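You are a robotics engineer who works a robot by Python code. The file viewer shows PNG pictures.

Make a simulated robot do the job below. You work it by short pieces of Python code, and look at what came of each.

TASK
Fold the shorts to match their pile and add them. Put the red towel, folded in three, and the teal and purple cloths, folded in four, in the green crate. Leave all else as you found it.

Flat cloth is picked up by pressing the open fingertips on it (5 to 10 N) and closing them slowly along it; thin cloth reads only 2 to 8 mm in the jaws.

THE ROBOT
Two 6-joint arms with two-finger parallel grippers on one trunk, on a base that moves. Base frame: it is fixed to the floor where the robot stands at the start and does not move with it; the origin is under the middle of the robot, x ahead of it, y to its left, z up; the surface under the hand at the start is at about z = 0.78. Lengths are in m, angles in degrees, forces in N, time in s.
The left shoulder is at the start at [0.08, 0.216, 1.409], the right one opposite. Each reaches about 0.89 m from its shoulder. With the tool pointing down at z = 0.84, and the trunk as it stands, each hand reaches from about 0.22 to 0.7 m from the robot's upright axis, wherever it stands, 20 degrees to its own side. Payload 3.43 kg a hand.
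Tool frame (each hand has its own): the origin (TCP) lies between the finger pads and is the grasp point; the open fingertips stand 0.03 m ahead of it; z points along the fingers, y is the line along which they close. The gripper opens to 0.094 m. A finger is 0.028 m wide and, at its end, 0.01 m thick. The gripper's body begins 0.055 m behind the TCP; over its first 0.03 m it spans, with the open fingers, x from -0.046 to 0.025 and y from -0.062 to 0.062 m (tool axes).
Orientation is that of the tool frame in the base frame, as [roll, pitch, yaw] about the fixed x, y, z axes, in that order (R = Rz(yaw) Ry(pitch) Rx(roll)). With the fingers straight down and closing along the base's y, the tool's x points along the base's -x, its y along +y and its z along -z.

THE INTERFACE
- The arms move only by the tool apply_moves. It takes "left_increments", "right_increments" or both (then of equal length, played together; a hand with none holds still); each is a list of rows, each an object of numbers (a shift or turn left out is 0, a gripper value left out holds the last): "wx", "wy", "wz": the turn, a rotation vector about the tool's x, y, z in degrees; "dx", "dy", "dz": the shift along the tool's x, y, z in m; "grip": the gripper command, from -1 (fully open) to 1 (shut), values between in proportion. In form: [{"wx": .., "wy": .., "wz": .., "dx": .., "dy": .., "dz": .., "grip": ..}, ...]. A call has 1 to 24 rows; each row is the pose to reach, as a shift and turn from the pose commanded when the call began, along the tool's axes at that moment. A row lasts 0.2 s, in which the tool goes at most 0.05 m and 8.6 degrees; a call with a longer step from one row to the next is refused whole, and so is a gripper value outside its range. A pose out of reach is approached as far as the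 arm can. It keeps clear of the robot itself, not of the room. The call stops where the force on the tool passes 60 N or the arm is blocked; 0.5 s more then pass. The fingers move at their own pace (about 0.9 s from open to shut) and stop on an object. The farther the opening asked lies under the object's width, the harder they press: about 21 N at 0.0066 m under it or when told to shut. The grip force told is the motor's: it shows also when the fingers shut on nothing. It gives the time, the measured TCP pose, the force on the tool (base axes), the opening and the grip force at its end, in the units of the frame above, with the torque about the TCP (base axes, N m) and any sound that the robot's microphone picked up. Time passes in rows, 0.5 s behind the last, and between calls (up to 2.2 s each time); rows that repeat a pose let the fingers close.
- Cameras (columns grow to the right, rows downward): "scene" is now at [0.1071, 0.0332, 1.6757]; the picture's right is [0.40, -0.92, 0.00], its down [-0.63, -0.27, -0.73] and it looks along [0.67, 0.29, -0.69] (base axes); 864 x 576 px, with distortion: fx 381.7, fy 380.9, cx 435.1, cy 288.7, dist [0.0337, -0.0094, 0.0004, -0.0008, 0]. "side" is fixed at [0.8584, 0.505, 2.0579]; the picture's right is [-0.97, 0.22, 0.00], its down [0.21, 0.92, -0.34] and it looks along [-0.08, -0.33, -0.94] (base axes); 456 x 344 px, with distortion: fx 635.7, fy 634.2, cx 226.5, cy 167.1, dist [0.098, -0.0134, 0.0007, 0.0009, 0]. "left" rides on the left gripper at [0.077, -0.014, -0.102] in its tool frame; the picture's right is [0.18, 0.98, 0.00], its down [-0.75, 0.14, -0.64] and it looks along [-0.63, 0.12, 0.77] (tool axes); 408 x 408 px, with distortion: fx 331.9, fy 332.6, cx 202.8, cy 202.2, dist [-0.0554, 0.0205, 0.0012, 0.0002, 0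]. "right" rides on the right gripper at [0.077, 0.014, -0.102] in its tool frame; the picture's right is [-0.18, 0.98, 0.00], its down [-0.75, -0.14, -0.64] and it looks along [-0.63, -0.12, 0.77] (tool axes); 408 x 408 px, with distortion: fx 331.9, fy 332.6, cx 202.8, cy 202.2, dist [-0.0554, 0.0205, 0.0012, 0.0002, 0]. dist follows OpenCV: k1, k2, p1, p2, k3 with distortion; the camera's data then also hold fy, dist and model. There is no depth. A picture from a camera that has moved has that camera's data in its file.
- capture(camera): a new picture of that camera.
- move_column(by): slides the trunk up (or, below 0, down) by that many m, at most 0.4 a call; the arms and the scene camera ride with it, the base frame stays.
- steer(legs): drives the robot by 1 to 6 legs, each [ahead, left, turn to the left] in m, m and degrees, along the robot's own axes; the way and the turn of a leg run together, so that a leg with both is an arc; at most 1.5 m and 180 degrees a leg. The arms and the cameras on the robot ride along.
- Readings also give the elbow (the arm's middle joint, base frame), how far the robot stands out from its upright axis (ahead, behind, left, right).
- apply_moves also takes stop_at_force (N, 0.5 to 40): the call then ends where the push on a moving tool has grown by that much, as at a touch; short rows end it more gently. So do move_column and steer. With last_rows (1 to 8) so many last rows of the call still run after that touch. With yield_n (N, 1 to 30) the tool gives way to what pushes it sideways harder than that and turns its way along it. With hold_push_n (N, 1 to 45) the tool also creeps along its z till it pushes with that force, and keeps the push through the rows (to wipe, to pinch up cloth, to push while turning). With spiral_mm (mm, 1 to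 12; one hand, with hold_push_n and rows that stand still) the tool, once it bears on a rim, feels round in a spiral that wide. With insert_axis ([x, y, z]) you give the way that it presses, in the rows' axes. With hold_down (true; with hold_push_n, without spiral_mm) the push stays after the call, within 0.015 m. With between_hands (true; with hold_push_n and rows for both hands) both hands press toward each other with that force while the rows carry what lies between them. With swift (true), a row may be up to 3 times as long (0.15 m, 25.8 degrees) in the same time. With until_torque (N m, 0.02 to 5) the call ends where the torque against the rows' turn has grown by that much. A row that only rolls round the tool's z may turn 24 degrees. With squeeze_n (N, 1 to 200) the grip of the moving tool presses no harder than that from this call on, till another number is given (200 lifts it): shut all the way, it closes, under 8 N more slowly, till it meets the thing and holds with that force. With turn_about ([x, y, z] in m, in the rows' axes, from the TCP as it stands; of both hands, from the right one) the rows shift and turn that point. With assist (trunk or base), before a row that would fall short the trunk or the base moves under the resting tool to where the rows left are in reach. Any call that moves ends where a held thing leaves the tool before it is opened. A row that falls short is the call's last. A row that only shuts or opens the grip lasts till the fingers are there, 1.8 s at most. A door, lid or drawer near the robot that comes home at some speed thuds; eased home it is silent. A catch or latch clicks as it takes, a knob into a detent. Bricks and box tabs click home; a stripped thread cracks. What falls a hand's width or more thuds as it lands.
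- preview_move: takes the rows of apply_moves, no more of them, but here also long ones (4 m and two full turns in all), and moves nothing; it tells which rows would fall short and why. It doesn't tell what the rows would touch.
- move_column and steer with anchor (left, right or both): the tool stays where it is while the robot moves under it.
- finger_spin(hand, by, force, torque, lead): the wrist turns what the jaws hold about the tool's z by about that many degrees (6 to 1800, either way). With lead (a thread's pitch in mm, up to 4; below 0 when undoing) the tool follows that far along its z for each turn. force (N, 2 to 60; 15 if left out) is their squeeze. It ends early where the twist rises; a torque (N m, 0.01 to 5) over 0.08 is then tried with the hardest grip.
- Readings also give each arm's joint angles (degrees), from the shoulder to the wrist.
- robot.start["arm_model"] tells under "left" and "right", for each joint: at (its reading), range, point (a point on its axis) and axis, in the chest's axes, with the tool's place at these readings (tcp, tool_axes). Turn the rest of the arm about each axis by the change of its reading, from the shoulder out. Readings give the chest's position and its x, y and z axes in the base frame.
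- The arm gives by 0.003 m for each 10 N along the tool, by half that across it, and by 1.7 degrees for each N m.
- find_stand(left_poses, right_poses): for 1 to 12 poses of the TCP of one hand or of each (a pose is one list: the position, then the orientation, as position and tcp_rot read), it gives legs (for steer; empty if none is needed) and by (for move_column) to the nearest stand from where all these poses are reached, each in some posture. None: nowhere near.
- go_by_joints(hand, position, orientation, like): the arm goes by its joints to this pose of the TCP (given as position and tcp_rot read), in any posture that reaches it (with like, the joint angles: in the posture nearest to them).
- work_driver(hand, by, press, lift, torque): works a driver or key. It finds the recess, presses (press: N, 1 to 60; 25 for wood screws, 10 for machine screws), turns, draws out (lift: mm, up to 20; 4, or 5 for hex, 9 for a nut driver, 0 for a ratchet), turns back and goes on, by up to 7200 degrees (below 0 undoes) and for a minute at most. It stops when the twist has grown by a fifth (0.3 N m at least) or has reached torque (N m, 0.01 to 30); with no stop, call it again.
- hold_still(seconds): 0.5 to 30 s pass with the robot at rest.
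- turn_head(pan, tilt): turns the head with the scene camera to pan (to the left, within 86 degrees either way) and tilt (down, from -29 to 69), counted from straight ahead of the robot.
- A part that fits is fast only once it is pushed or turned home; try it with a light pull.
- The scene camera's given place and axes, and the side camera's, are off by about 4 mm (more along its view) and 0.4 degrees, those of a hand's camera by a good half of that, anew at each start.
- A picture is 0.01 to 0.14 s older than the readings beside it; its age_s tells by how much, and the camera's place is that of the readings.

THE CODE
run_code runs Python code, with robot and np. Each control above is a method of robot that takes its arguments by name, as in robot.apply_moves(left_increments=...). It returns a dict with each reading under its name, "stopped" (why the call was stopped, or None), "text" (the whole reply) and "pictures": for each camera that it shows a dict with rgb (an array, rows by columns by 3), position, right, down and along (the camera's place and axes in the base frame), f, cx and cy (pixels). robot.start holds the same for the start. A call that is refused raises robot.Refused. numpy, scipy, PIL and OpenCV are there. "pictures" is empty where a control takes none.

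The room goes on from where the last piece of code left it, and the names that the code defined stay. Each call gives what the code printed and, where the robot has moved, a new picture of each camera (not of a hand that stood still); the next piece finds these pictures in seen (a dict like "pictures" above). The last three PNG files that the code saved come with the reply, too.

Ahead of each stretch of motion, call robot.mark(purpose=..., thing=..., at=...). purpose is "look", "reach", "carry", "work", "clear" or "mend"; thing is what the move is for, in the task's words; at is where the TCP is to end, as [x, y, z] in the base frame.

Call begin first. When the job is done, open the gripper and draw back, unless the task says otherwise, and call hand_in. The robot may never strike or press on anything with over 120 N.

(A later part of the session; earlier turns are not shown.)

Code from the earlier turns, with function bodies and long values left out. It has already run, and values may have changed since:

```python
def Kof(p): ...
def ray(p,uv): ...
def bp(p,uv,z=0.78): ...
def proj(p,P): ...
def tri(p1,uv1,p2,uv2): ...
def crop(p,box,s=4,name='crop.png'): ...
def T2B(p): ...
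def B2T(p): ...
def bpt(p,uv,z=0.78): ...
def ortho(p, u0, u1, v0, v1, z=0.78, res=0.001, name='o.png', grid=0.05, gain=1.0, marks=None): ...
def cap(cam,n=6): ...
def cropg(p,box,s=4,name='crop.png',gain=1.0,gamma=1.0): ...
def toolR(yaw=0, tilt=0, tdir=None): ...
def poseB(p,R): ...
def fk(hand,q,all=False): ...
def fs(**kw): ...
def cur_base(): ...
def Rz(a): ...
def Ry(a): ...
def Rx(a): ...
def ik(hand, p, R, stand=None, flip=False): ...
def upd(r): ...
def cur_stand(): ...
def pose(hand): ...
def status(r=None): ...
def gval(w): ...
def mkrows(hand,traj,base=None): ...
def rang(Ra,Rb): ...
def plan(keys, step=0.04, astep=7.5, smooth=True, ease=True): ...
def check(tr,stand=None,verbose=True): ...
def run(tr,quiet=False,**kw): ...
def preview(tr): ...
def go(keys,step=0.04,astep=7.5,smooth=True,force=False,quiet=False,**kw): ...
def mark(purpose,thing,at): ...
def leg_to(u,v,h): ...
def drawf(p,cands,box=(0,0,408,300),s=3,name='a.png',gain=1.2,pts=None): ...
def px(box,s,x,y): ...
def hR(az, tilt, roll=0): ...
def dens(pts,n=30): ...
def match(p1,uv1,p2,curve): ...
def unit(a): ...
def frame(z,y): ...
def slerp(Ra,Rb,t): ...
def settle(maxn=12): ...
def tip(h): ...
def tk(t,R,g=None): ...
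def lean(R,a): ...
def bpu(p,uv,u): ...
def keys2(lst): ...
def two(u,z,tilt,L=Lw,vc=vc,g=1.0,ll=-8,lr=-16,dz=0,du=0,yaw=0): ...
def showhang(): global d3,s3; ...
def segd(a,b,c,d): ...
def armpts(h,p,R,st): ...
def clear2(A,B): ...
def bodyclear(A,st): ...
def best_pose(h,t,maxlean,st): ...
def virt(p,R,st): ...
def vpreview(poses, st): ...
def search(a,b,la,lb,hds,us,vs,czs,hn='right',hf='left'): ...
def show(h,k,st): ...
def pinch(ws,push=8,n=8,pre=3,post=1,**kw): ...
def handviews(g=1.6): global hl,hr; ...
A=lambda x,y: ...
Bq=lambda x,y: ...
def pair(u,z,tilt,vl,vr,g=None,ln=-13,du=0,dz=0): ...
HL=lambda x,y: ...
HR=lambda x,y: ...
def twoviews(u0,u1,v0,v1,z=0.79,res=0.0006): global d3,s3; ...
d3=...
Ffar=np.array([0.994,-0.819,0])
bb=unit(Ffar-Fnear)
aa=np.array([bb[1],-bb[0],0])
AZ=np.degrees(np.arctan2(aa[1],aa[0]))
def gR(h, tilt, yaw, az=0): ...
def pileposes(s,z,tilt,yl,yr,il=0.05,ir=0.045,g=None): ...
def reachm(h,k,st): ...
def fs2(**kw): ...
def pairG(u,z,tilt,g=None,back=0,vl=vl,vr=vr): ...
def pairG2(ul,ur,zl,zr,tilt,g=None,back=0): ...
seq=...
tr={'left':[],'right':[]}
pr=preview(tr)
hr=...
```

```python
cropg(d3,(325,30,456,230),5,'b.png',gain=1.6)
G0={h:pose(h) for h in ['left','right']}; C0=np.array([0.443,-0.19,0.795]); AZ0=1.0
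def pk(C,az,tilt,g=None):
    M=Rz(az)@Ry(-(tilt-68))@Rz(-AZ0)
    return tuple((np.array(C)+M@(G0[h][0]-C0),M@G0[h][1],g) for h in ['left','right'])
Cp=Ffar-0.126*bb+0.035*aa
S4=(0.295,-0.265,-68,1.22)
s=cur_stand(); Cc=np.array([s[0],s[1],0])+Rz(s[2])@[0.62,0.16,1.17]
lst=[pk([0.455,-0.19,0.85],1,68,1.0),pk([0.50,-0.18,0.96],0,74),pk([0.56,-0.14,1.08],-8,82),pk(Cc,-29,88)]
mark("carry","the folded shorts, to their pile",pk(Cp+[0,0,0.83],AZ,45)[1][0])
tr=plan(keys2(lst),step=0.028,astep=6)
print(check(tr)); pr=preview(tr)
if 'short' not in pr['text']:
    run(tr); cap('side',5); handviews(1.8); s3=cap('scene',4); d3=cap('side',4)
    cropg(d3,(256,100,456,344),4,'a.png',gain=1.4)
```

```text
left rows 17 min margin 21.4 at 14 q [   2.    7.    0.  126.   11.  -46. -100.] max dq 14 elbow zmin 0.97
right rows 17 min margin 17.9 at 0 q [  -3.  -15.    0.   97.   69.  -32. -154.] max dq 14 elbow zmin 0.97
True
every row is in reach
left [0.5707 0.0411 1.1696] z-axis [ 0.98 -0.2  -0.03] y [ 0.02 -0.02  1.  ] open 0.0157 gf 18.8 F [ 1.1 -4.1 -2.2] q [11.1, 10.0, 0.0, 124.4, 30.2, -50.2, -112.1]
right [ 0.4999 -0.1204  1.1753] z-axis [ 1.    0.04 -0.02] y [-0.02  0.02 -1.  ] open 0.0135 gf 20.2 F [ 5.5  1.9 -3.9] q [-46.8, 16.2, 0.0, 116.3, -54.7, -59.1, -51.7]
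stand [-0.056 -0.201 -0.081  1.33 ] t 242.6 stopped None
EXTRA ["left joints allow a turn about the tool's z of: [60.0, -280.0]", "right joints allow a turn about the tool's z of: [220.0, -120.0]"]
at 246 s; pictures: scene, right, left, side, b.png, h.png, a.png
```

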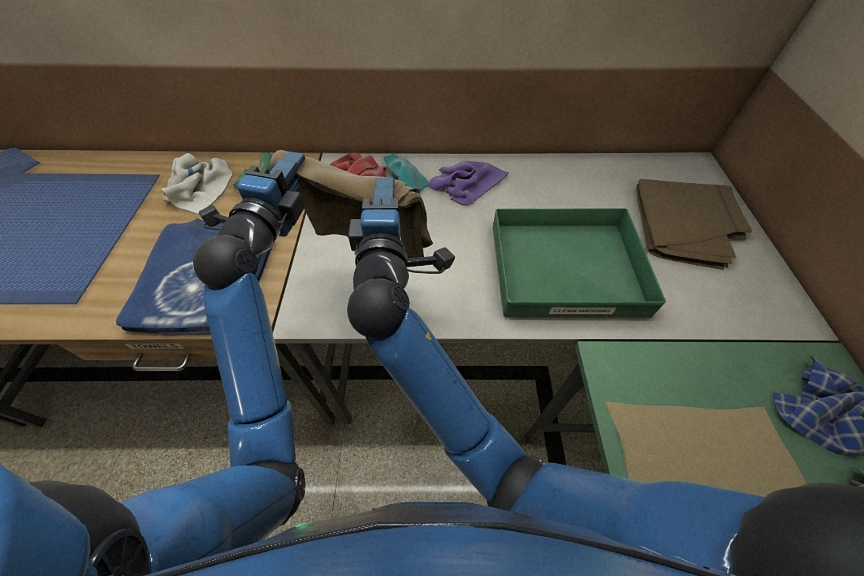

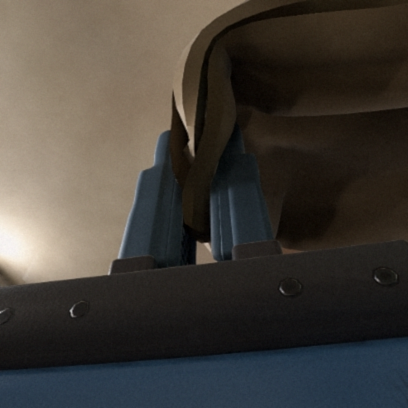

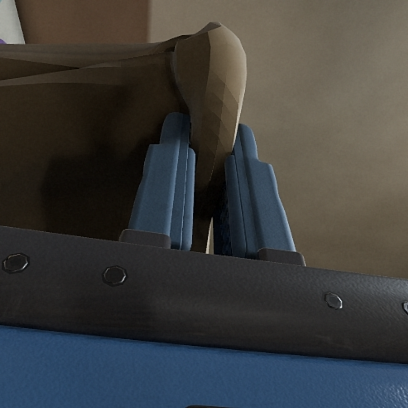

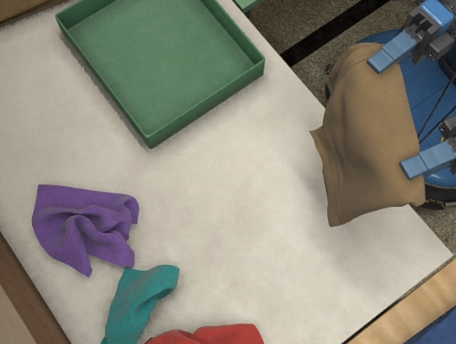

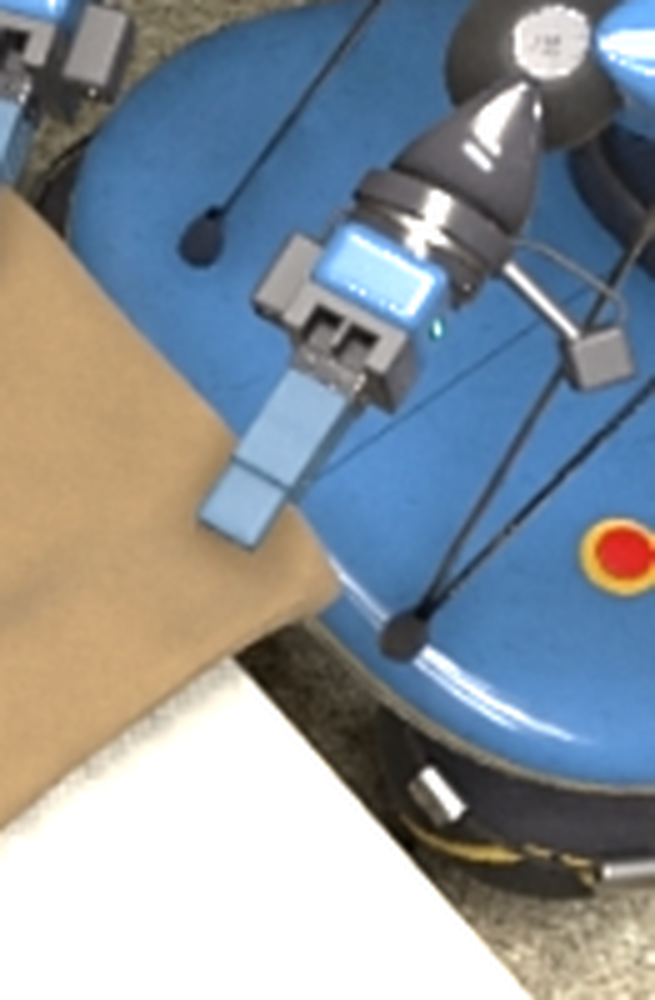

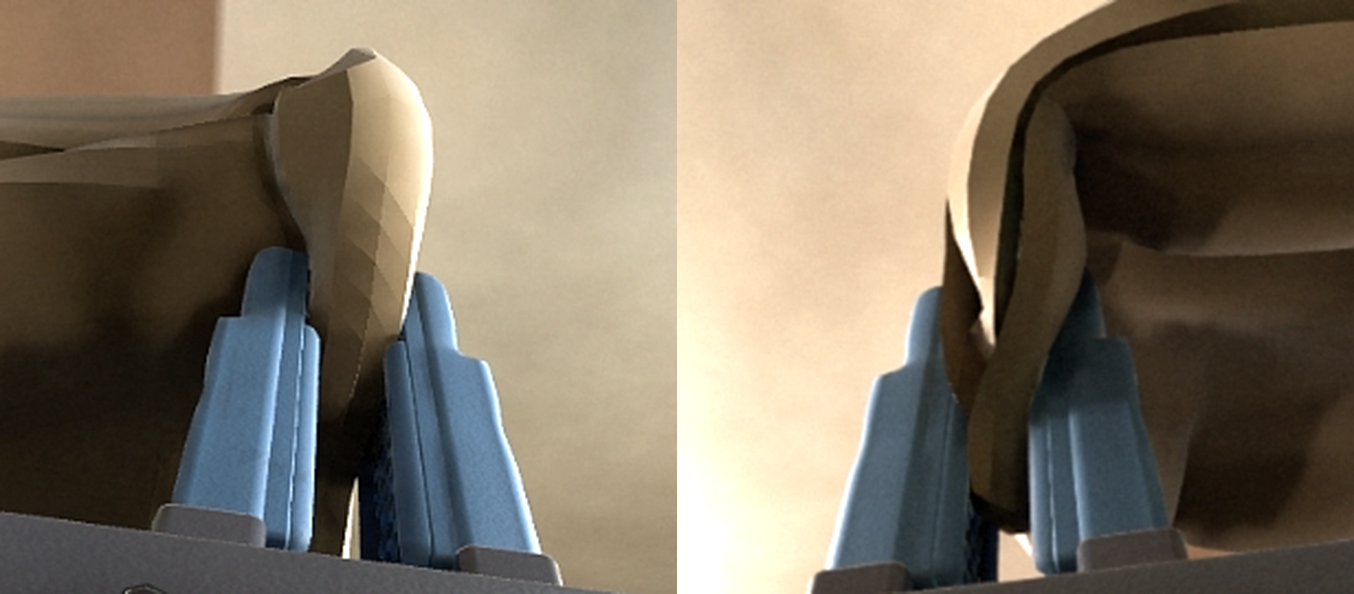

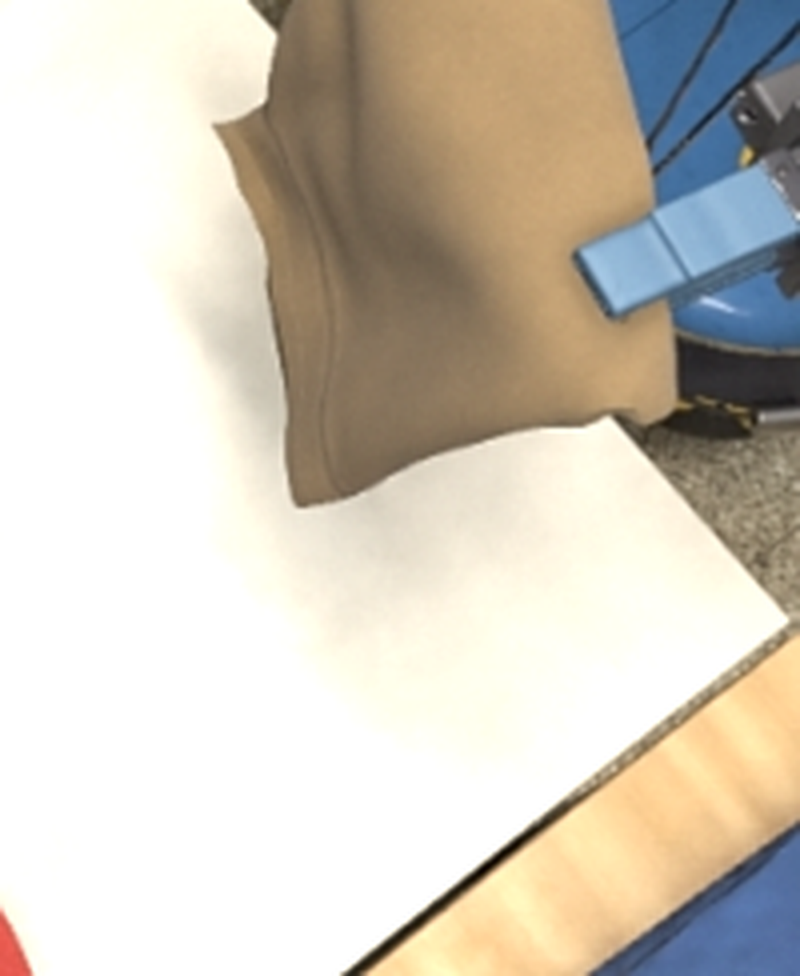

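```python
M=Rz(-29)
for q in [(330.25,226.25),(309.75,130.75)]:
    print([ (M.T@(bpt(d3,np.array(q)-0.5,z)-Cc)).round(3).tolist() for z in [0.95,0.97,0.99]])
s=cur_stand()
for q in [(378,720),(400,820),(500,880),(590,895),(300,620),(35,200),(60,165)]:
    print(q,[(Rz(s[2]).T@(bpt(d3,px((325,30),5,*q),z)-[s[0],s[1],0]))[:2].round(3).tolist() for z in [0.03,0.1,0.2]])
sF=cap('scene',6); cropg(sF,(500,340,640,470),8,'a.png',gain=2.6)
for q in [(527,441),(531,441),(524,438)]: print(bpt(sF,q,0.0))
```

```text
[[0.07, 0.093, -0.22], [0.074, 0.097, -0.2], [0.078, 0.102, -0.18]]
[[0.076, -0.095, -0.22], [0.08, -0.087, -0.2], [0.084, -0.079, -0.18]]
(378, 720) [[0.158, 0.099], [0.189, 0.107], [0.232, 0.119]]
(400, 820) [[0.193, 0.161], [0.222, 0.167], [0.264, 0.175]]
(500, 880) [[0.168, 0.23], [0.198, 0.233], [0.241, 0.238]]
(590, 895) [[0.127, 0.271], [0.159, 0.273], [0.204, 0.276]]
(300, 620) [[0.153, 0.014], [0.184, 0.025], [0.228, 0.041]]
(35, 200) [[0.097, -0.341], [0.129, -0.318], [0.176, -0.285]]
(60, 165) [[0.065, -0.353], [0.098, -0.329], [0.147, -0.295]]
[ 0.4187185  -0.56069822  0.        ]
[ 0.41880703 -0.57637187  0.        ]
[ 0.42986615 -0.55047481  0.        ]
at 246 s; pictures: a.png
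```

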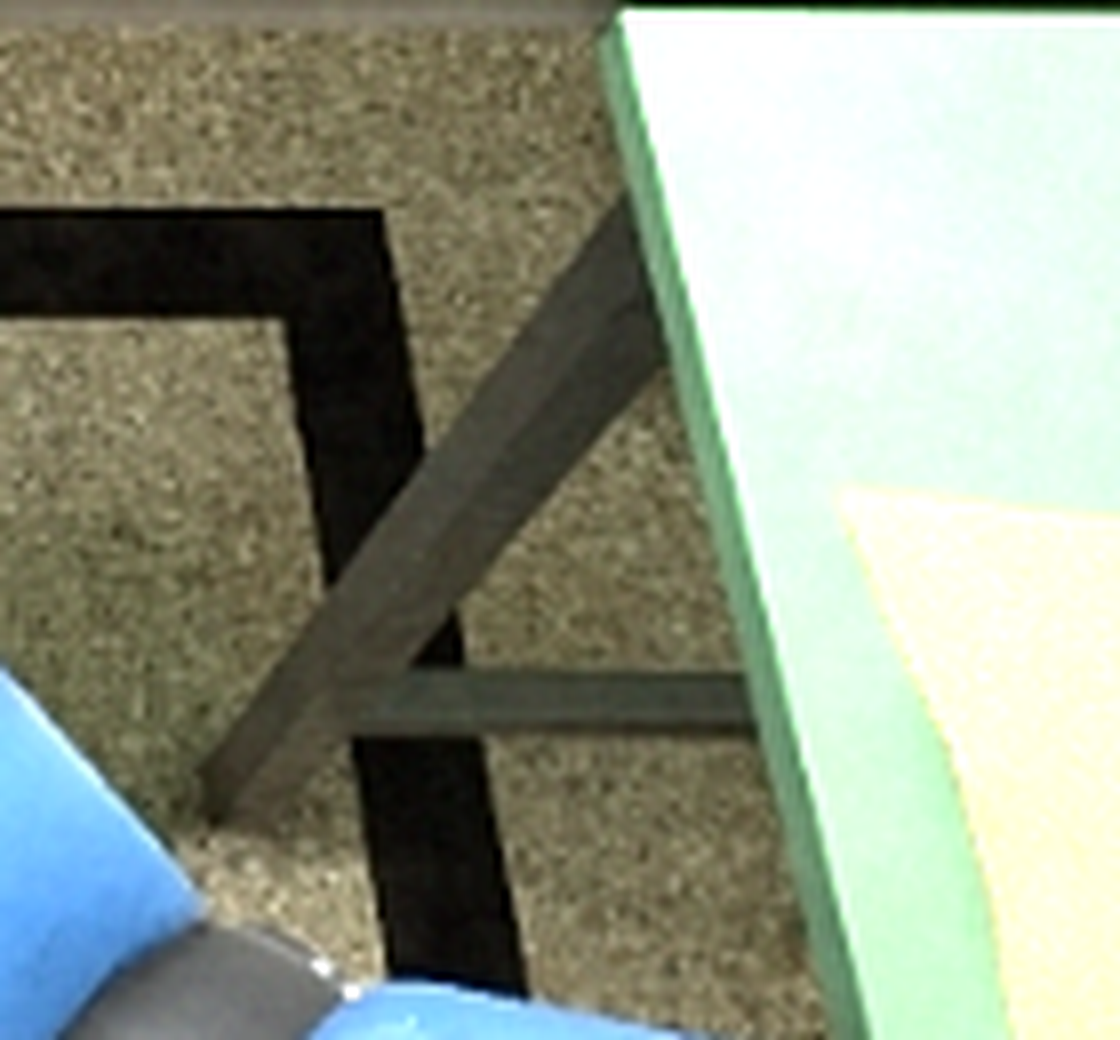

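```python
S4=(0.285,-0.255,-67,1.25)
lay=[(0.06,1.12,88),(0.15,1.05,90),(0.15,1.015,88),(0.085,0.94,74),(0.03,0.87,58),(0,0.835,48)]
for s_,z,t in lay:
    a,b=pk(Cp+s_*aa+[0,0,z],AZ,t); ra=reachm('left',a,S4); rb=reachm('right',b,S4)
    print(s_,z,show('left',a,S4),round(ra[0],3),ra[2][1].round(2),'|',show('right',b,S4),round(rb[0],3),rb[2][1].round(2))
mid=np.array([S4[0],S4[1]])-0.07*np.array([np.cos(np.radians(S4[2])),np.sin(np.radians(S4[2]))])
l1=leg_to(mid[0],mid[1],S4[2]); print(l1)
# swept clearance of the base outline to the legs
outl=np.array([[0.265,y] for y in np.linspace(-0.17,0.17,8)]+[[0.24,0.24],[0.2,0.28],[0.24,-0.24],[0.2,-0.28]]+[[x,sg*0.28] for x in np.linspace(-0.25,0.2,8) for sg in [1,-1]]+[[-0.33,y] for y in np.linspace(-0.2,0.2,6)])
def sweep(legs):
    u,v,h,_=cur_stand(); out=[]
    for a,l,t in legs:
        for i in range(50):
            d=Rz(h+t/100)@[a/50,l/50,0]; u+=d[0]; v+=d[1]; h+=t/50
            P=outl@Rz(h)[:2,:2].T+[u,v]; out.append([np.linalg.norm(P-q,axis=1).min() for q in [(0.405,-0.55),(0.475,0.14)]]+[0.462-u,v+0.52])
    return np.round(np.min(out,0),3),np.round([u,v,h],3)
print(sweep([l1,[0.07,0,0]]))
```

```text
0.06 1.12 left q[  19.   44.    0.   73.   53.  -43. -136.] m36 0.093 [ 0.7  -0.45  1.01] | right q[-42.  52.   0.  59. -66. -45. -30.] m57 0.054 [ 0.39 -0.54  1.05]
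0.15 1.05 left q[  13.   56.    0.   35.   88.  -27. -178.] m-6 0.013 [ 0.7  -0.5   1.08] | right q[-34.  61.   0.  25. -96. -33.   7.] m23 0.003 [ 0.4  -0.6   1.11]
0.15 1.015 left q[ 13.  58.   0.  26.  98. -27. 170.] m2 0.004 [ 0.71 -0.51  1.09] | right q[ -34.   63.    0.   17. -103.  -34.   17.] m-5 -0.006 [ 0.4  -0.6   1.12]
0.085 0.94 left q[  17.   44.    0.   49.   57.  -35. -155.] m17 0.034 [ 0.69 -0.46  1.02] | right q[-39.  55.   0.  28. -77. -37.   3.] m26 0.005 [ 0.4  -0.56  1.07]
0.03 0.87 left q[  19.   40.    0.   56.   37.  -46. -144.] m28 0.048 [ 0.69 -0.44  1.  ] | right q[-41.  52.   0.  30. -57. -39.  -3.] m28 0.007 [ 0.4  -0.55  1.06]
0 0.835 left q[  19.   39.    0.   57.   27.  -52. -141.] m31 0.05 [ 0.69 -0.43  0.99] | right q[-42.  52.   0.  29. -46. -40.  -6.] m27 0.006 [ 0.4  -0.54  1.06]
[0.27090579105120693, 0.192306859033093, -66.91864560625295]
(array([0.057, 0.049, 0.177, 0.265]), array([  0.285,  -0.255, -67.   ]))
at 246 s; pictures: none, as the robot has not moved
```

```python
import inspect
status()
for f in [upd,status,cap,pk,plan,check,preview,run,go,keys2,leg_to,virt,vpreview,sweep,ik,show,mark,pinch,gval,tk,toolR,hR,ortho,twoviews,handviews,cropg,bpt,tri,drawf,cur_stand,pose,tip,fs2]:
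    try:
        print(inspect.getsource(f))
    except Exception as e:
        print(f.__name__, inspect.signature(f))
```

```text
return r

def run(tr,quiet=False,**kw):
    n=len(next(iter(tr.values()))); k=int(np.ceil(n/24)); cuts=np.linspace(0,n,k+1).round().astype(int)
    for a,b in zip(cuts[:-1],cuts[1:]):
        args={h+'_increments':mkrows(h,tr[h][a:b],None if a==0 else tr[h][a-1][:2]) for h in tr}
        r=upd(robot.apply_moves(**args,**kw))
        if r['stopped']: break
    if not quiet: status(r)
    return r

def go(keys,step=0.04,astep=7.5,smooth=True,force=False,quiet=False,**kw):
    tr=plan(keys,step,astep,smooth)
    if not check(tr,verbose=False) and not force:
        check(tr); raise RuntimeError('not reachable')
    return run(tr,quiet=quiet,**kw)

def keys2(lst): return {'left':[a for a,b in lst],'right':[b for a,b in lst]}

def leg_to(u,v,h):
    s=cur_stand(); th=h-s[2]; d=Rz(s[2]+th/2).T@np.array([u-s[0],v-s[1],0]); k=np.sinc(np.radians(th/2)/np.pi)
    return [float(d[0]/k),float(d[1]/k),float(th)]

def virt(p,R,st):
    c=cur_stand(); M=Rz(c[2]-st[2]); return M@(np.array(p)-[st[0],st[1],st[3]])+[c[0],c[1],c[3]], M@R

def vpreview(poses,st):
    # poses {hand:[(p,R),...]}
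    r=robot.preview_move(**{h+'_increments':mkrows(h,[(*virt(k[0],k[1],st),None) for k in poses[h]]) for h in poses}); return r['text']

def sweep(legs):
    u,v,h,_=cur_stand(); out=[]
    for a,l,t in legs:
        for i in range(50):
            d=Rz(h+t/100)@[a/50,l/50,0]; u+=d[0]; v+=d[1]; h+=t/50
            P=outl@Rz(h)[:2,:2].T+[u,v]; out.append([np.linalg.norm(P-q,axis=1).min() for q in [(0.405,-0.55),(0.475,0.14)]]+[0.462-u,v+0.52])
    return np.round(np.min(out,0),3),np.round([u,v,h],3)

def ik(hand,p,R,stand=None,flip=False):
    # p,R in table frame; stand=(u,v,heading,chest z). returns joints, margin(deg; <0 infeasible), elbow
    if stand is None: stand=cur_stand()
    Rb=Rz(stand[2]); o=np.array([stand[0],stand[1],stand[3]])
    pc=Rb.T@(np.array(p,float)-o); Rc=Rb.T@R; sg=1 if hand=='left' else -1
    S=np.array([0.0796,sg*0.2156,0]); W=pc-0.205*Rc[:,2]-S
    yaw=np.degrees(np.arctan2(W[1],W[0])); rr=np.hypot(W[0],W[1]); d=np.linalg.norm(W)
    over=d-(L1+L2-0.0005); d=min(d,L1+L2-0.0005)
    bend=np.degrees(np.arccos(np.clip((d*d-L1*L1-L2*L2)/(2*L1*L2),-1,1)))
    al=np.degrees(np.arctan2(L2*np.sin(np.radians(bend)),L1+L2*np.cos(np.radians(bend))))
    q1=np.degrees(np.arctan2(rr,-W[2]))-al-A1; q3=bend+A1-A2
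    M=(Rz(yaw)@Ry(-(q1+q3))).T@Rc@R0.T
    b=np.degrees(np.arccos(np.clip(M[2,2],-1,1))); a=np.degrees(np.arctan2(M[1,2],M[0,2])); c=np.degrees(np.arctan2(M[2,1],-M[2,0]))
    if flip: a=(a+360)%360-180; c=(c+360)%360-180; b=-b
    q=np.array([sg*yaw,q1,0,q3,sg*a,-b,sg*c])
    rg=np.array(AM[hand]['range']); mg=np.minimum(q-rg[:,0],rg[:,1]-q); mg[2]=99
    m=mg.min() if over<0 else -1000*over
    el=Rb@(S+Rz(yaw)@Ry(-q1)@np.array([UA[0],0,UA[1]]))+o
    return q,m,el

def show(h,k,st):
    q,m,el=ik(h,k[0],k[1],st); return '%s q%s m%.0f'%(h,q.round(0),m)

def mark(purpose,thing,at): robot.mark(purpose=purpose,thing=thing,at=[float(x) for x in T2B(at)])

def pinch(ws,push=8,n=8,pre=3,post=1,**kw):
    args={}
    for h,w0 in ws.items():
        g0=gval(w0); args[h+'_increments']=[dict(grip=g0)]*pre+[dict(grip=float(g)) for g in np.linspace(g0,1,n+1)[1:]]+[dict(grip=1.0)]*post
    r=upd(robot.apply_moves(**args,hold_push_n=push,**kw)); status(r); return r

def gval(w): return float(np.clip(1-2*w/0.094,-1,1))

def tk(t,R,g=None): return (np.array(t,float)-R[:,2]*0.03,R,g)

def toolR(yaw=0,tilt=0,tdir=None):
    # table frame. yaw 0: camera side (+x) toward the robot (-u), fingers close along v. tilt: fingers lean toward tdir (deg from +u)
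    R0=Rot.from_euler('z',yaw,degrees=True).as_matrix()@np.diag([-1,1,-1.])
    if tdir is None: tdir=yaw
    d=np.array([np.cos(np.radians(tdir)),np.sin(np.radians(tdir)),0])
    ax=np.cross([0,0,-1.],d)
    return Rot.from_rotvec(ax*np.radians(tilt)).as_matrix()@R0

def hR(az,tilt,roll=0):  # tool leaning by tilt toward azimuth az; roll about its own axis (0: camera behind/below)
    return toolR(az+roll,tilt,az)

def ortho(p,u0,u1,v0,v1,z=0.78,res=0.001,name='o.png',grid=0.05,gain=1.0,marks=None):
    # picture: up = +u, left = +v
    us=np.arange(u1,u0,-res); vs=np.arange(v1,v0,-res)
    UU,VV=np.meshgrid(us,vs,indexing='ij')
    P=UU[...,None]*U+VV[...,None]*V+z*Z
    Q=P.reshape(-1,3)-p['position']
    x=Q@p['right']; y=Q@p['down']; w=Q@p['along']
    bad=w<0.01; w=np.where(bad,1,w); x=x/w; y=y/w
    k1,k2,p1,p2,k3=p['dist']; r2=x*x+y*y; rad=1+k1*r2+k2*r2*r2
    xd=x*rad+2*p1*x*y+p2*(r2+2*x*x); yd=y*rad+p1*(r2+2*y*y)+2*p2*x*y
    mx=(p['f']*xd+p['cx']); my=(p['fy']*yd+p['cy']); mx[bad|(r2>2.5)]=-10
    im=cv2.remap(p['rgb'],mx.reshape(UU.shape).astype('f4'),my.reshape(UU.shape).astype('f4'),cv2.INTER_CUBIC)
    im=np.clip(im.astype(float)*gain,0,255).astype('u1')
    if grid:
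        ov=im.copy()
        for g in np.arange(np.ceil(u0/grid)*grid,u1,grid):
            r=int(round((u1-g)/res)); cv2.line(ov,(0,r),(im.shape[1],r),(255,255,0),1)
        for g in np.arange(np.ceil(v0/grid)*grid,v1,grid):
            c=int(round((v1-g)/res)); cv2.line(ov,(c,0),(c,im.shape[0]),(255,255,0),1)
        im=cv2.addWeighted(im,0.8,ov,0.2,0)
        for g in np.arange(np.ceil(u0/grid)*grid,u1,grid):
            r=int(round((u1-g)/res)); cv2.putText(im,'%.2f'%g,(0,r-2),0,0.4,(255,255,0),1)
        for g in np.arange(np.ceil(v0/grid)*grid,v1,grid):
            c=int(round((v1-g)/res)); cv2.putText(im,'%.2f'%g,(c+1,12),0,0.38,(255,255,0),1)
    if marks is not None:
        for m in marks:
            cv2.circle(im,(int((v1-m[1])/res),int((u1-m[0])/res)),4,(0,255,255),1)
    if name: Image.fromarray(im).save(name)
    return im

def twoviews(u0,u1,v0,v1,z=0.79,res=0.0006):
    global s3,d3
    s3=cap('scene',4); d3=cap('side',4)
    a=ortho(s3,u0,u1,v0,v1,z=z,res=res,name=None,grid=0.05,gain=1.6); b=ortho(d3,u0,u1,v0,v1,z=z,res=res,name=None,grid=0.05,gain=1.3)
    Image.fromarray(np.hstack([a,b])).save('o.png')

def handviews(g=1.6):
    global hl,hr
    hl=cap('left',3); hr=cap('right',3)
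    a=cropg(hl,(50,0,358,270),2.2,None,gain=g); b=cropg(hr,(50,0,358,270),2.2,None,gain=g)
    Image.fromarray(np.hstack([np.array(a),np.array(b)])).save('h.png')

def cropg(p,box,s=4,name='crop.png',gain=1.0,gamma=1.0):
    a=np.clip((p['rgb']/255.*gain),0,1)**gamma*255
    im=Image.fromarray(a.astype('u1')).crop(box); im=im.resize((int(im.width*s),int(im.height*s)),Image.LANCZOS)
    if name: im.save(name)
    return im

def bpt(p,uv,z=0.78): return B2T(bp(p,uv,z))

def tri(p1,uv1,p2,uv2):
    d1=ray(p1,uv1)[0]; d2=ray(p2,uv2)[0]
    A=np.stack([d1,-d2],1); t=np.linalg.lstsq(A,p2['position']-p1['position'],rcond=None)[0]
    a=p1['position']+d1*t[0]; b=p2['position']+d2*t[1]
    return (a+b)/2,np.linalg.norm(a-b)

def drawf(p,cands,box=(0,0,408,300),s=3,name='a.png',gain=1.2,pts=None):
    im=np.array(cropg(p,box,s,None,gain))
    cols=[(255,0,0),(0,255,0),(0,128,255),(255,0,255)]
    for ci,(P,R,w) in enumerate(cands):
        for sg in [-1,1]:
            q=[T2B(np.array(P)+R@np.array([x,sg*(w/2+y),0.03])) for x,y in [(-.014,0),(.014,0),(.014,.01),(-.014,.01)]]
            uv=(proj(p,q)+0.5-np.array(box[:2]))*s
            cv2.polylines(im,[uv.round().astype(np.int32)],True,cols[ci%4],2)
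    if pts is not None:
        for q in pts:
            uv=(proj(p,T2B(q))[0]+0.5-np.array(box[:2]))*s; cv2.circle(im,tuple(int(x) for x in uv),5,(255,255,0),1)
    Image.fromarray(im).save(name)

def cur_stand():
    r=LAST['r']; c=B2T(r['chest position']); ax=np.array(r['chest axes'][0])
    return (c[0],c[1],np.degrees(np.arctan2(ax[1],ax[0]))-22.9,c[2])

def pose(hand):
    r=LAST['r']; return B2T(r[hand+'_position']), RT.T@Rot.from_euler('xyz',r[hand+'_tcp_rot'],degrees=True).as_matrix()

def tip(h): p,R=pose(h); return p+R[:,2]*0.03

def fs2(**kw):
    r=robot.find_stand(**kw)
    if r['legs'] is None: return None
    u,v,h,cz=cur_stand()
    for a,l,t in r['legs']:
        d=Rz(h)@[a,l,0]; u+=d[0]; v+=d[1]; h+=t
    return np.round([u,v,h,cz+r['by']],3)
at 246 s; pictures: none, as the robot has not moved
```

```python
status()
```

```text
left [0.5707 0.0411 1.1696] z-axis [ 0.98 -0.2  -0.03] y [ 0.02 -0.02  1.  ] open 0.0157 gf 18.8 F [ 1.1 -4.1 -2.2] q [11.1, 10.0, 0.0, 124.4, 30.2, -50.2, -112.1]
right [ 0.4999 -0.1204  1.1753] z-axis [ 1.    0.04 -0.02] y [-0.02  0.02 -1.  ] open 0.0135 gf 20.2 F [ 5.5  1.9 -3.9] q [-46.8, 16.2, 0.0, 116.3, -54.7, -59.1, -51.7]
stand [-0.056 -0.201 -0.081  1.33 ] t 242.6 stopped None
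EXTRA ["left joints allow a turn about the tool's z of: [60.0, -280.0]", "right joints allow a turn about the tool's z of: [220.0, -120.0]"]
at 246 s; pictures: none, as the robot has not moved
```

```python
s0=cap('scene',3); d0=cap('side',3)
cropg(s0,(0,0,864,576),1.5,'a.png',gain=1.3); cropg(d0,(0,0,456,344),2.2,'b.png',gain=1.2)
print(Cp,aa,bb,AZ,cur_stand())
```

```text
[ 0.86447078 -0.83697727  0.        ] [-0.13264641 -0.99116342  0.        ] [ 0.99116342 -0.13264641  0.        ] -97.62254489037569 (np.float64(-0.0558505639159044), np.float64(-0.20057548332305092), np.float64(-0.0813543937470449), np.float64(1.33))
at 246 s; pictures: a.png, b.png
```

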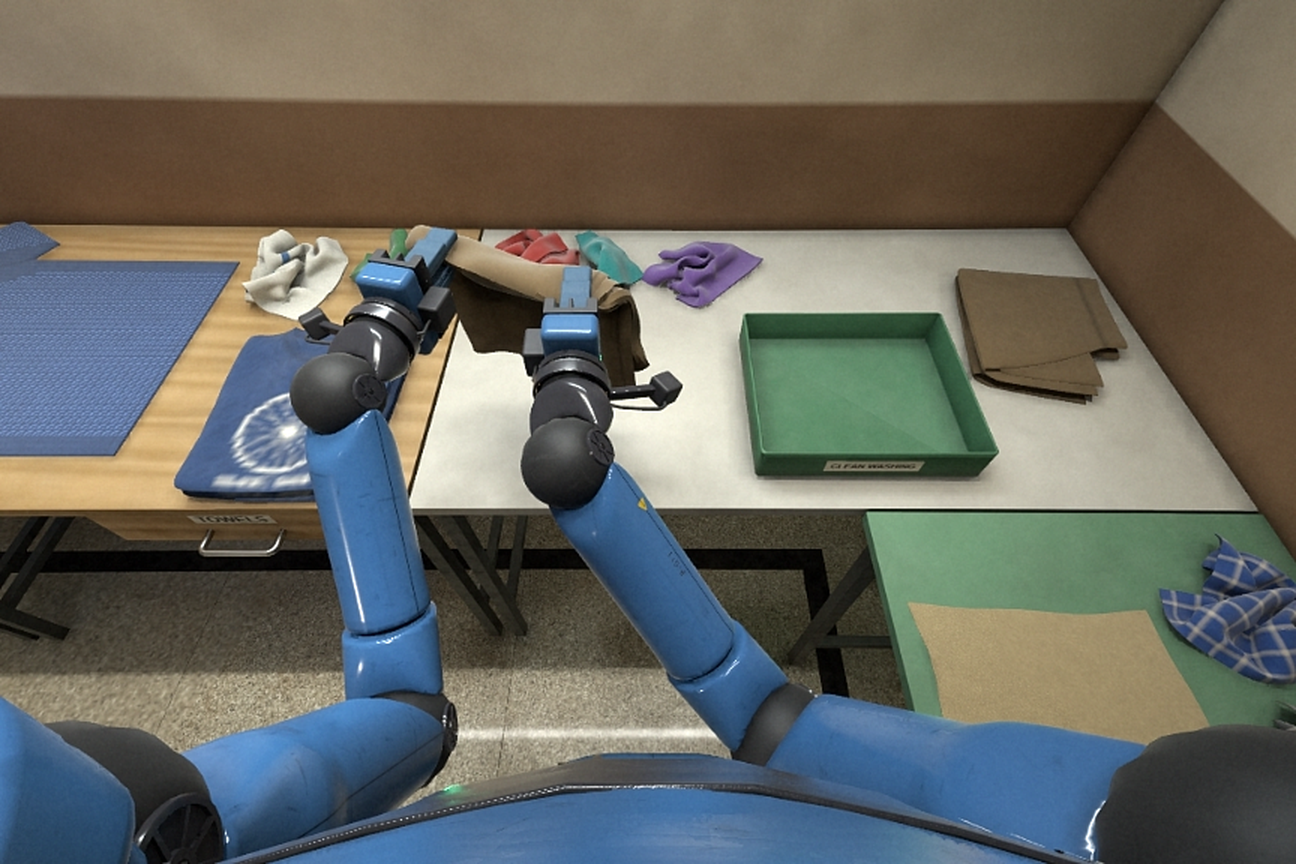

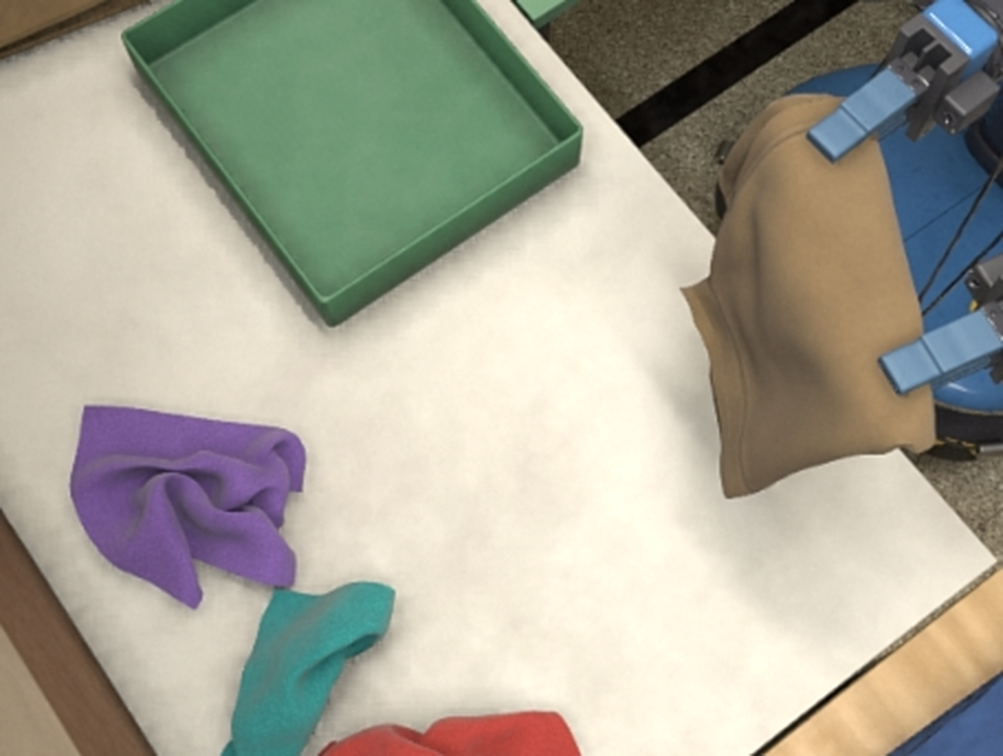

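```python
path=[(0.06,1.15,82),(0.11,1.10,82),(0.15,1.05,82),(0.15,1.015,82),(0.085,0.94,72),(0.03,0.87,58),(0,0.835,45),(-0.04,0.88,45)]
for S in [(0.285,-0.255,-67),(0.295,-0.265,-68)]:
  for cz in [1.18,1.21,1.24]:
    st=(*S,cz); print('stand',st)
    for s,z,t in path:
        k=pk(Cp+s*aa+[0,0,z],AZ,t); 
        rl=reachm('left',k[0],st); rr=reachm('right',k[1],st)
        ql=ik('left',k[0][0],k[0][1],st); qr=ik('right',k[1][0],k[1][1],st)
        print('  ',s,z,t,'reach %.3f %.3f'%(rl[0],rr[0]),'m %.0f %.0f'%(rl[1],rr[1]),ql[0].round(0),qr[0].round(0),'elb',ql[2].round(2),qr[2].round(2),'clr %.2f'%clear2(rl[2],rr[2]))
```

```text
45.] [-34.  60.   0.  39. -65. -36. -21.] elb [ 0.7  -0.51  1.01] [ 0.4  -0.59  1.03] clr 0.17
   0.085 0.94 72 reach 0.058 0.029 m 34 45 [  17.   46.    0.   61.   42.  -44. -138.] [-38.  52.   0.  47. -57. -43. -22.] elb [ 0.7  -0.46  0.95] [ 0.39 -0.56  0.99] clr 0.17
   0.03 0.87 58 reach 0.073 0.032 m 36 46 [  19.   41.    0.   66.   31.  -56. -136.] [-41.  49.   0.  48. -45. -49. -20.] elb [ 0.69 -0.44  0.93] [ 0.39 -0.54  0.97] clr 0.17
   0 0.835 45 reach 0.074 0.032 m 38 46 [  19.   41.    0.   67.   21.  -65. -134.] [-42.  49.   0.  48. -32. -53. -22.] elb [ 0.69 -0.44  0.93] [ 0.39 -0.54  0.97] clr 0.17
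   -0.04 0.88 45 reach 0.110 0.055 m 39 52 [  22.   39.    0.   79.   22.  -76. -133.] [-45.  47.   0.  60. -31. -63. -24.] elb [ 0.7  -0.43  0.92] [ 0.39 -0.52  0.96] clr 0.17
stand (0.285, -0.255, -67, 1.21)
   0.06 1.15 82 reach 0.104 0.064 m 48 61 [  19.   51.    0.   77.   41.  -55. -124.] [-41.  58.   0.  63. -53. -54. -42.] elb [ 0.72 -0.47  1.01] [ 0.41 -0.55  1.05] clr 0.17
   0.11 1.1 82 reach 0.066 0.042 m 41 52 [  16.   53.    0.   64.   44.  -44. -131.] [-37.  58.   0.  54. -56. -45. -35.] elb [ 0.71 -0.49  1.02] [ 0.4  -0.58  1.05] clr 0.17
   0.15 1.05 82 reach 0.029 0.018 m 28 38 [  13.   57.    0.   47.   53.  -34. -144.] [-34.  60.   0.  40. -65. -37. -22.] elb [ 0.7  -0.51  1.04] [ 0.4  -0.59  1.06] clr 0.17
   0.15 1.015 82 reach 0.022 0.011 m 19 32 [  13.   56.    0.   42.   60.  -31. -153.] [-34.  60.   0.  34. -73. -34. -12.] elb [ 0.7  -0.5   1.04] [ 0.4  -0.59  1.06] clr 0.17
   0.085 0.94 72 reach 0.049 0.020 m 29 39 [  17.   45.    0.   57.   46.  -41. -143.] [-38.  52.   0.  41. -62. -41. -15.] elb [ 0.69 -0.46  0.98] [ 0.39 -0.56  1.02] clr 0.17
   0.03 0.87 58 reach 0.063 0.022 m 33 40 [  19.   40.    0.   62.   33.  -52. -139.] [-41.  49.   0.  42. -49. -45. -15.] elb [ 0.69 -0.44  0.96] [ 0.39 -0.54  1.  ] clr 0.17
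   0 0.835 45 reach 0.064 0.022 m 36 40 [  19.   40.    0.   63.   22.  -61. -136.] [-42.  49.   0.  42. -34. -48. -18.] elb [ 0.69 -0.44  0.96] [ 0.39 -0.54  1.  ] clr 0.17
   -0.04 0.88 45 reach 0.102 0.047 m 37 54 [  22.   38.    0.   76.   22.  -72. -135.] [-45.  46.   0.  56. -33. -59. -21.] elb [ 0.69 -0.42  0.95] [ 0.38 -0.52  0.99] clr 0.16
stand (0.285, -0.255, -67, 1.24)
   0.06 1.15 82 reach 0.101 0.062 m 45 60 [  19.   49.    0.   76.   42.  -52. -127.] [-41.  56.   0.  62. -55. -52. -39.] elb [ 0.71 -0.46  1.03] [ 0.41 -0.55  1.07] clr 0.17
   0.11 1.1 82 reach 0.061 0.038 m 37 50 [  16.   51.    0.   62.   46.  -42. -135.] [-37.  56.   0.  52. -59. -43. -30.] elb [ 0.7  -0.48  1.04] [ 0.4  -0.57  1.07] clr 0.17
   0.15 1.05 82 reach 0.023 0.012 m 21 33 [  13.   56.    0.   43.   59.  -31. -151.] [-34.  60.   0.  35. -71. -35. -14.] elb [ 0.7  -0.5   1.07] [ 0.4  -0.59  1.09] clr 0.17
   0.15 1.015 82 reach 0.013 0.003 m 9 22 [  13.   56.    0.   36.   69.  -28. -163.] [-34.  62.   0.  24. -84. -33.   1.] elb [ 0.7  -0.5   1.07] [ 0.4 -0.6  1.1] clr 0.17
   0.085 0.94 72 reach 0.039 0.010 m 23 32 [  17.   45.    0.   52.   50.  -38. -149.] [-38.  54.   0.  34. -69. -38.  -5.] elb [ 0.69 -0.46  1.01] [ 0.39 -0.56  1.06] clr 0.17
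   0.03 0.87 58 reach 0.052 0.011 m 29 32 [  19.   40.    0.   58.   36.  -47. -143.] [-41.  51.   0.  34. -54. -41.  -7.] elb [ 0.69 -0.44  0.99] [ 0.39 -0.54  1.04] clr 0.17
   0 0.835 45 reach 0.053 0.011 m 34 32 [  19.   40.    0.   58.   23.  -56. -138.] [-42.  51.   0.  34. -38. -43. -12.] elb [ 0.69 -0.44  0.99] [ 0.39 -0.54  1.04] clr 0.17
   -0.04 0.88 45 reach 0.093 0.037 m 35 49 [  22.   36.    0.   73.   23.  -67. -137.] [-45.  46.   0.  51. -34. -55. -18.] elb [ 0.69 -0.42  0.97] [ 0.38 -0.52  1.02] clr 0.16
stand (0.295, -0.265, -68, 1.18)
   0.06 1.15 82 reach 0.122 0.074 m 53 58 [  20.   52.    0.   82.   38.  -60. -119.] [-43.  59.   0.  67. -51. -57. -46.] elb [ 0.73 -0.49  0.99] [ 0.42 -0.56  1.02] clr 0.17
   0.11 1.1 82 reach 0.086 0.055 m 47 57 [  17.   52.    0.   71.   39.  -49. -125.] [-38.  58.   0.  59. -52. -49. -41.] elb [ 0.72 -0.5   0.99] [ 0.41 -0.58  1.02] clr 0.17
   0.15 1.05 82 reach 0.052 0.033 m 38 47 [  14.   54.    0.   58.   44.  -39. -134.] [-35.  58.   0.  49. -57. -40. -32.] elb [ 0.71 -0.51  1.  ] [ 0.4  -0.6   1.02] clr 0.17
   0.15 1.015 82 reach 0.045 0.027 m 33 44 [  14.   52.    0.   55.   49.  -36. -139.] [-35.  57.   0.  46. -62. -38. -25.] elb [ 0.71 -0.51  0.99] [ 0.4  -0.6   1.01] clr 0.17
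   0.085 0.94 72 reach 0.075 0.038 m 37 50 [  18.   42.    0.   67.   40.  -47. -135.] [-40.  50.   0.  52. -55. -45. -24.] elb [ 0.7  -0.47  0.94] [ 0.39 -0.56  0.98] clr 0.17
   0.03 0.87 58 reach 0.089 0.041 m 38 51 [  20.   38.    0.   72.   31.  -58. -134.] [-43.  47.   0.  53. -44. -51. -22.] elb [ 0.69 -0.44  0.92] [ 0.39 -0.54  0.96] clr 0.17
   0 0.835 45 reach 0.090 0.041 m 39 51 [  20.   38.    0.   72.   21.  -68. -133.] [-43.  46.   0.  53. -31. -55. -23.] elb [ 0.69 -0.45  0.92] [ 0.39 -0.54  0.96] clr 0.17
   -0.04 0.88 45 reach 0.127 0.064 m 37 50 [  23.   37.    0.   84.   22.  -78. -132.] [-47.  45.   0.  63. -31. -65. -25.] elb [ 0.7  -0.43  0.91] [ 0.39 -0.52  0.95] clr 0.17
stand (0.295, -0.265, -68, 1.21)
   0.06 1.15 82 reach 0.121 0.073 m 50 60 [  20.   49.    0.   82.   40.  -57. -122.] [-43.  56.   0.  67. -52. -55. -44.] elb [ 0.72 -0.48  1.  ] [ 0.42 -0.56  1.04] clr 0.17
   0.11 1.1 82 reach 0.083 0.052 m 44 56 [  17.   50.    0.   70.   42.  -47. -128.] [-38.  56.   0.  58. -54. -47. -37.] elb [ 0.71 -0.49  1.  ] [ 0.4  -0.58  1.04] clr 0.17
   0.15 1.05 82 reach 0.046 0.028 m 34 44 [  14.   52.    0.   55.   48.  -36. -138.] [-35.  57.   0.  46. -61. -38. -27.] elb [ 0.71 -0.51  1.02] [ 0.4  -0.6   1.04] clr 0.17
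   0.15 1.015 82 reach 0.038 0.020 m 27 39 [  14.   51.    0.   52.   54.  -33. -145.] [-35.  56.   0.  41. -68. -36. -18.] elb [ 0.7  -0.51  1.01] [ 0.39 -0.6   1.04] clr 0.17
   0.085 0.94 72 reach 0.066 0.030 m 32 45 [  18.   41.    0.   64.   43.  -43. -140.] [-40.  50.   0.  47. -59. -42. -18.] elb [ 0.7  -0.46  0.96] [ 0.39 -0.56  1.  ] clr 0.17
   0.03 0.87 58 reach 0.079 0.031 m 35 46 [  20.   37.    0.   69.   32.  -54. -137.] [-43.  47.   0.  48. -47. -47. -17.] elb [ 0.69 -0.44  0.94] [ 0.39 -0.54  0.99] clr 0.17
   0 0.835 45 reach 0.080 0.031 m 37 46 [  20.   37.    0.   69.   21.  -63. -135.] [-43.  46.   0.  48. -33. -51. -19.] elb [ 0.69 -0.44  0.94] [ 0.39 -0.54  0.99] clr 0.17
   -0.04 0.88 45 reach 0.118 0.056 m 38 54 [  23.   35.    0.   81.   22.  -74. -134.] [-47.  44.   0.  60. -32. -61. -22.] elb [ 0.69 -0.42  0.93] [ 0.39 -0.52  0.98] clr 0.16
stand (0.295, -0.265, -68, 1.24)
   0.06 1.15 82 reach 0.119 0.071 m 47 62 [  20.   46.    0.   81.   41.  -54. -125.] [-43.  54.   0.  66. -54. -53. -40.] elb [ 0.72 -0.47  1.02] [ 0.41 -0.55  1.06] clr 0.17
   0.11 1.1 82 reach 0.078 0.048 m 40 54 [  17.   48.    0.   68.   44.  -44. -132.] [-38.  54.   0.  56. -57. -44. -33.] elb [ 0.71 -0.49  1.02] [ 0.4  -0.58  1.06] clr 0.17
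   0.15 1.05 82 reach 0.040 0.021 m 28 40 [  14.   51.    0.   52.   53.  -34. -144.] [-35.  56.   0.  42. -67. -36. -19.] elb [ 0.7  -0.51  1.04] [ 0.39 -0.6   1.07] clr 0.17
   0.15 1.015 82 reach 0.030 0.012 m 19 33 [  14.   51.    0.   47.   60.  -30. -153.] [-35.  57.   0.  35. -75. -34.  -9.] elb [ 0.7  -0.5   1.04] [ 0.4  -0.6   1.07] clr 0.17
   0.085 0.94 72 reach 0.055 0.019 m 27 39 [  18.   41.    0.   59.   47.  -40. -145.] [-40.  50.   0.  41. -65. -40. -10.] elb [ 0.69 -0.46  0.99] [ 0.39 -0.56  1.04] clr 0.17
   0.03 0.87 58 reach 0.067 0.019 m 31 39 [  20.   36.    0.   64.   34.  -50. -141.] [-43.  47.   0.  41. -52. -43. -11.] elb [ 0.69 -0.44  0.97] [ 0.39 -0.54  1.02] clr 0.17
   0 0.835 45 reach 0.069 0.019 m 35 39 [  20.   36.    0.   65.   22.  -59. -137.] [-43.  47.   0.  41. -36. -46. -14.] elb [ 0.69 -0.44  0.97] [ 0.39 -0.54  1.02] clr 0.17
   -0.04 0.88 45 reach 0.109 0.046 m 36 54 [  23.   33.    0.   78.   23.  -70. -136.] [-47.  44.   0.  56. -34. -57. -19.] elb [ 0.69 -0.42  0.96] [ 0.38 -0.52  1.  ] clr 0.16
at 246 s; pictures: none, as the robot has not moved
```

```python
hd=-67.5; Sx=np.array([0.289,-0.259]); pre=Sx-0.07*np.array([np.cos(np.radians(hd)),np.sin(np.radians(hd))])
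l1=leg_to(pre[0],pre[1],hd); print(l1,sweep([l1,[0.07,0,0]]))
mark('carry','folded shorts to their pile',Cp+[0,0,0.835])
r=upd(robot.steer(legs=[l1,[0.07,0,0]])); status(r)
```

```text
[0.2765394306305848, 0.1930305135196387, -67.41864560625295] (array([0.052, 0.045, 0.173, 0.261]), array([  0.289,  -0.259, -67.5  ]))
left [ 0.7539 -0.7413  1.1682] z-axis [ 0.19 -0.98 -0.03] y [-0.01 -0.03  1.  ] open 0.0157 gf 18.3 F [-1.3 -1.8 -1.6] q [11.1, 10.0, 0.0, 124.4, 30.1, -50.3, -112.0]
right [ 0.5775 -0.7386  1.1748] z-axis [ 0.42 -0.91 -0.02] y [ 0.01  0.03 -1.  ] open 0.0133 gf 19.7 F [ 4.8 -1.7 -3.9] q [-46.8, 16.1, 0.0, 116.5, -54.6, -59.2, -51.9]
stand [  0.289  -0.258 -67.252   1.33 ] t 250.5 stopped None
at 251 s; pictures: scene, right, left, side
```

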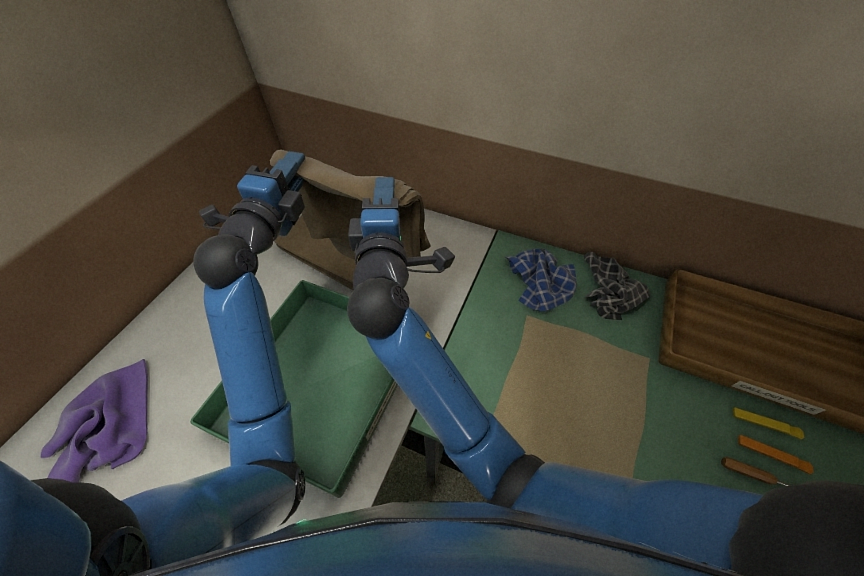

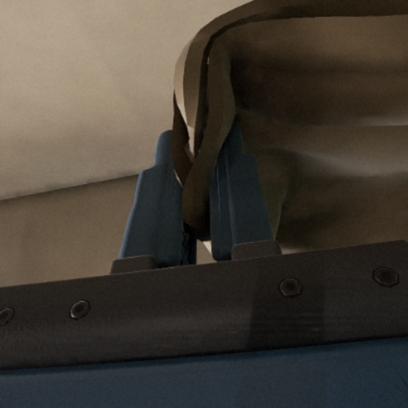

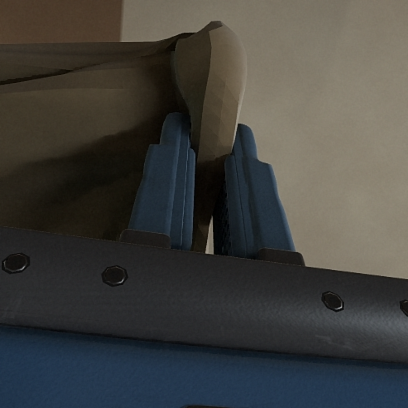

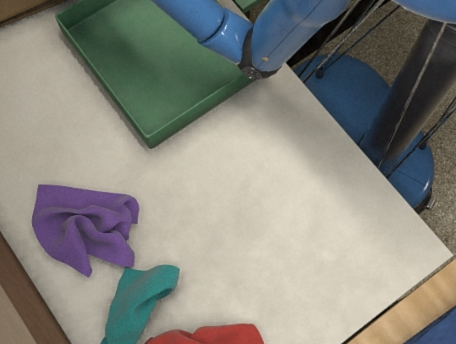

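```python
tr=plan(keys2([pk(Cp+0.12*aa+[0,0,1.20],AZ,82)]),step=0.035)
check(tr); r=preview(tr)
if 'short' not in r['text']:
    run(tr,quiet=True)
    r=upd(robot.move_column(by=-0.12)); status(r)
```

```text
left rows 8 min margin 26.1 at 0 q [  12.   13.    0.  121.   31.  -51. -113.] max dq 12 elbow zmin 0.99
right rows 8 min margin 33.9 at 0 q [-45.  19.   0. 113. -53. -58. -52.] max dq 13 elbow zmin 1.00
every row is in reach
left [ 0.9274 -0.9316  1.0841] z-axis [ 0.17 -0.98 -0.13] y [-0.02 -0.14  0.99] open 0.0157 gf 18.8 F [-5.8 -0.5 -2.2] q [15.0, 51.9, 0.0, 62.1, 44.6, -41.8, -133.1]
right [ 0.7492 -0.9251  1.0888] z-axis [ 0.4  -0.91 -0.11] y [ 0.02  0.13 -0.99] open 0.0131 gf 19.2 F [ 4.8 -1.9 -1.2] q [-36.5, 56.9, 0.0, 52.2, -57.2, -43.0, -32.6]
stand [  0.288  -0.256 -67.248   1.211] t 259.7 stopped None
at 260 s; pictures: scene, right, left, side
```

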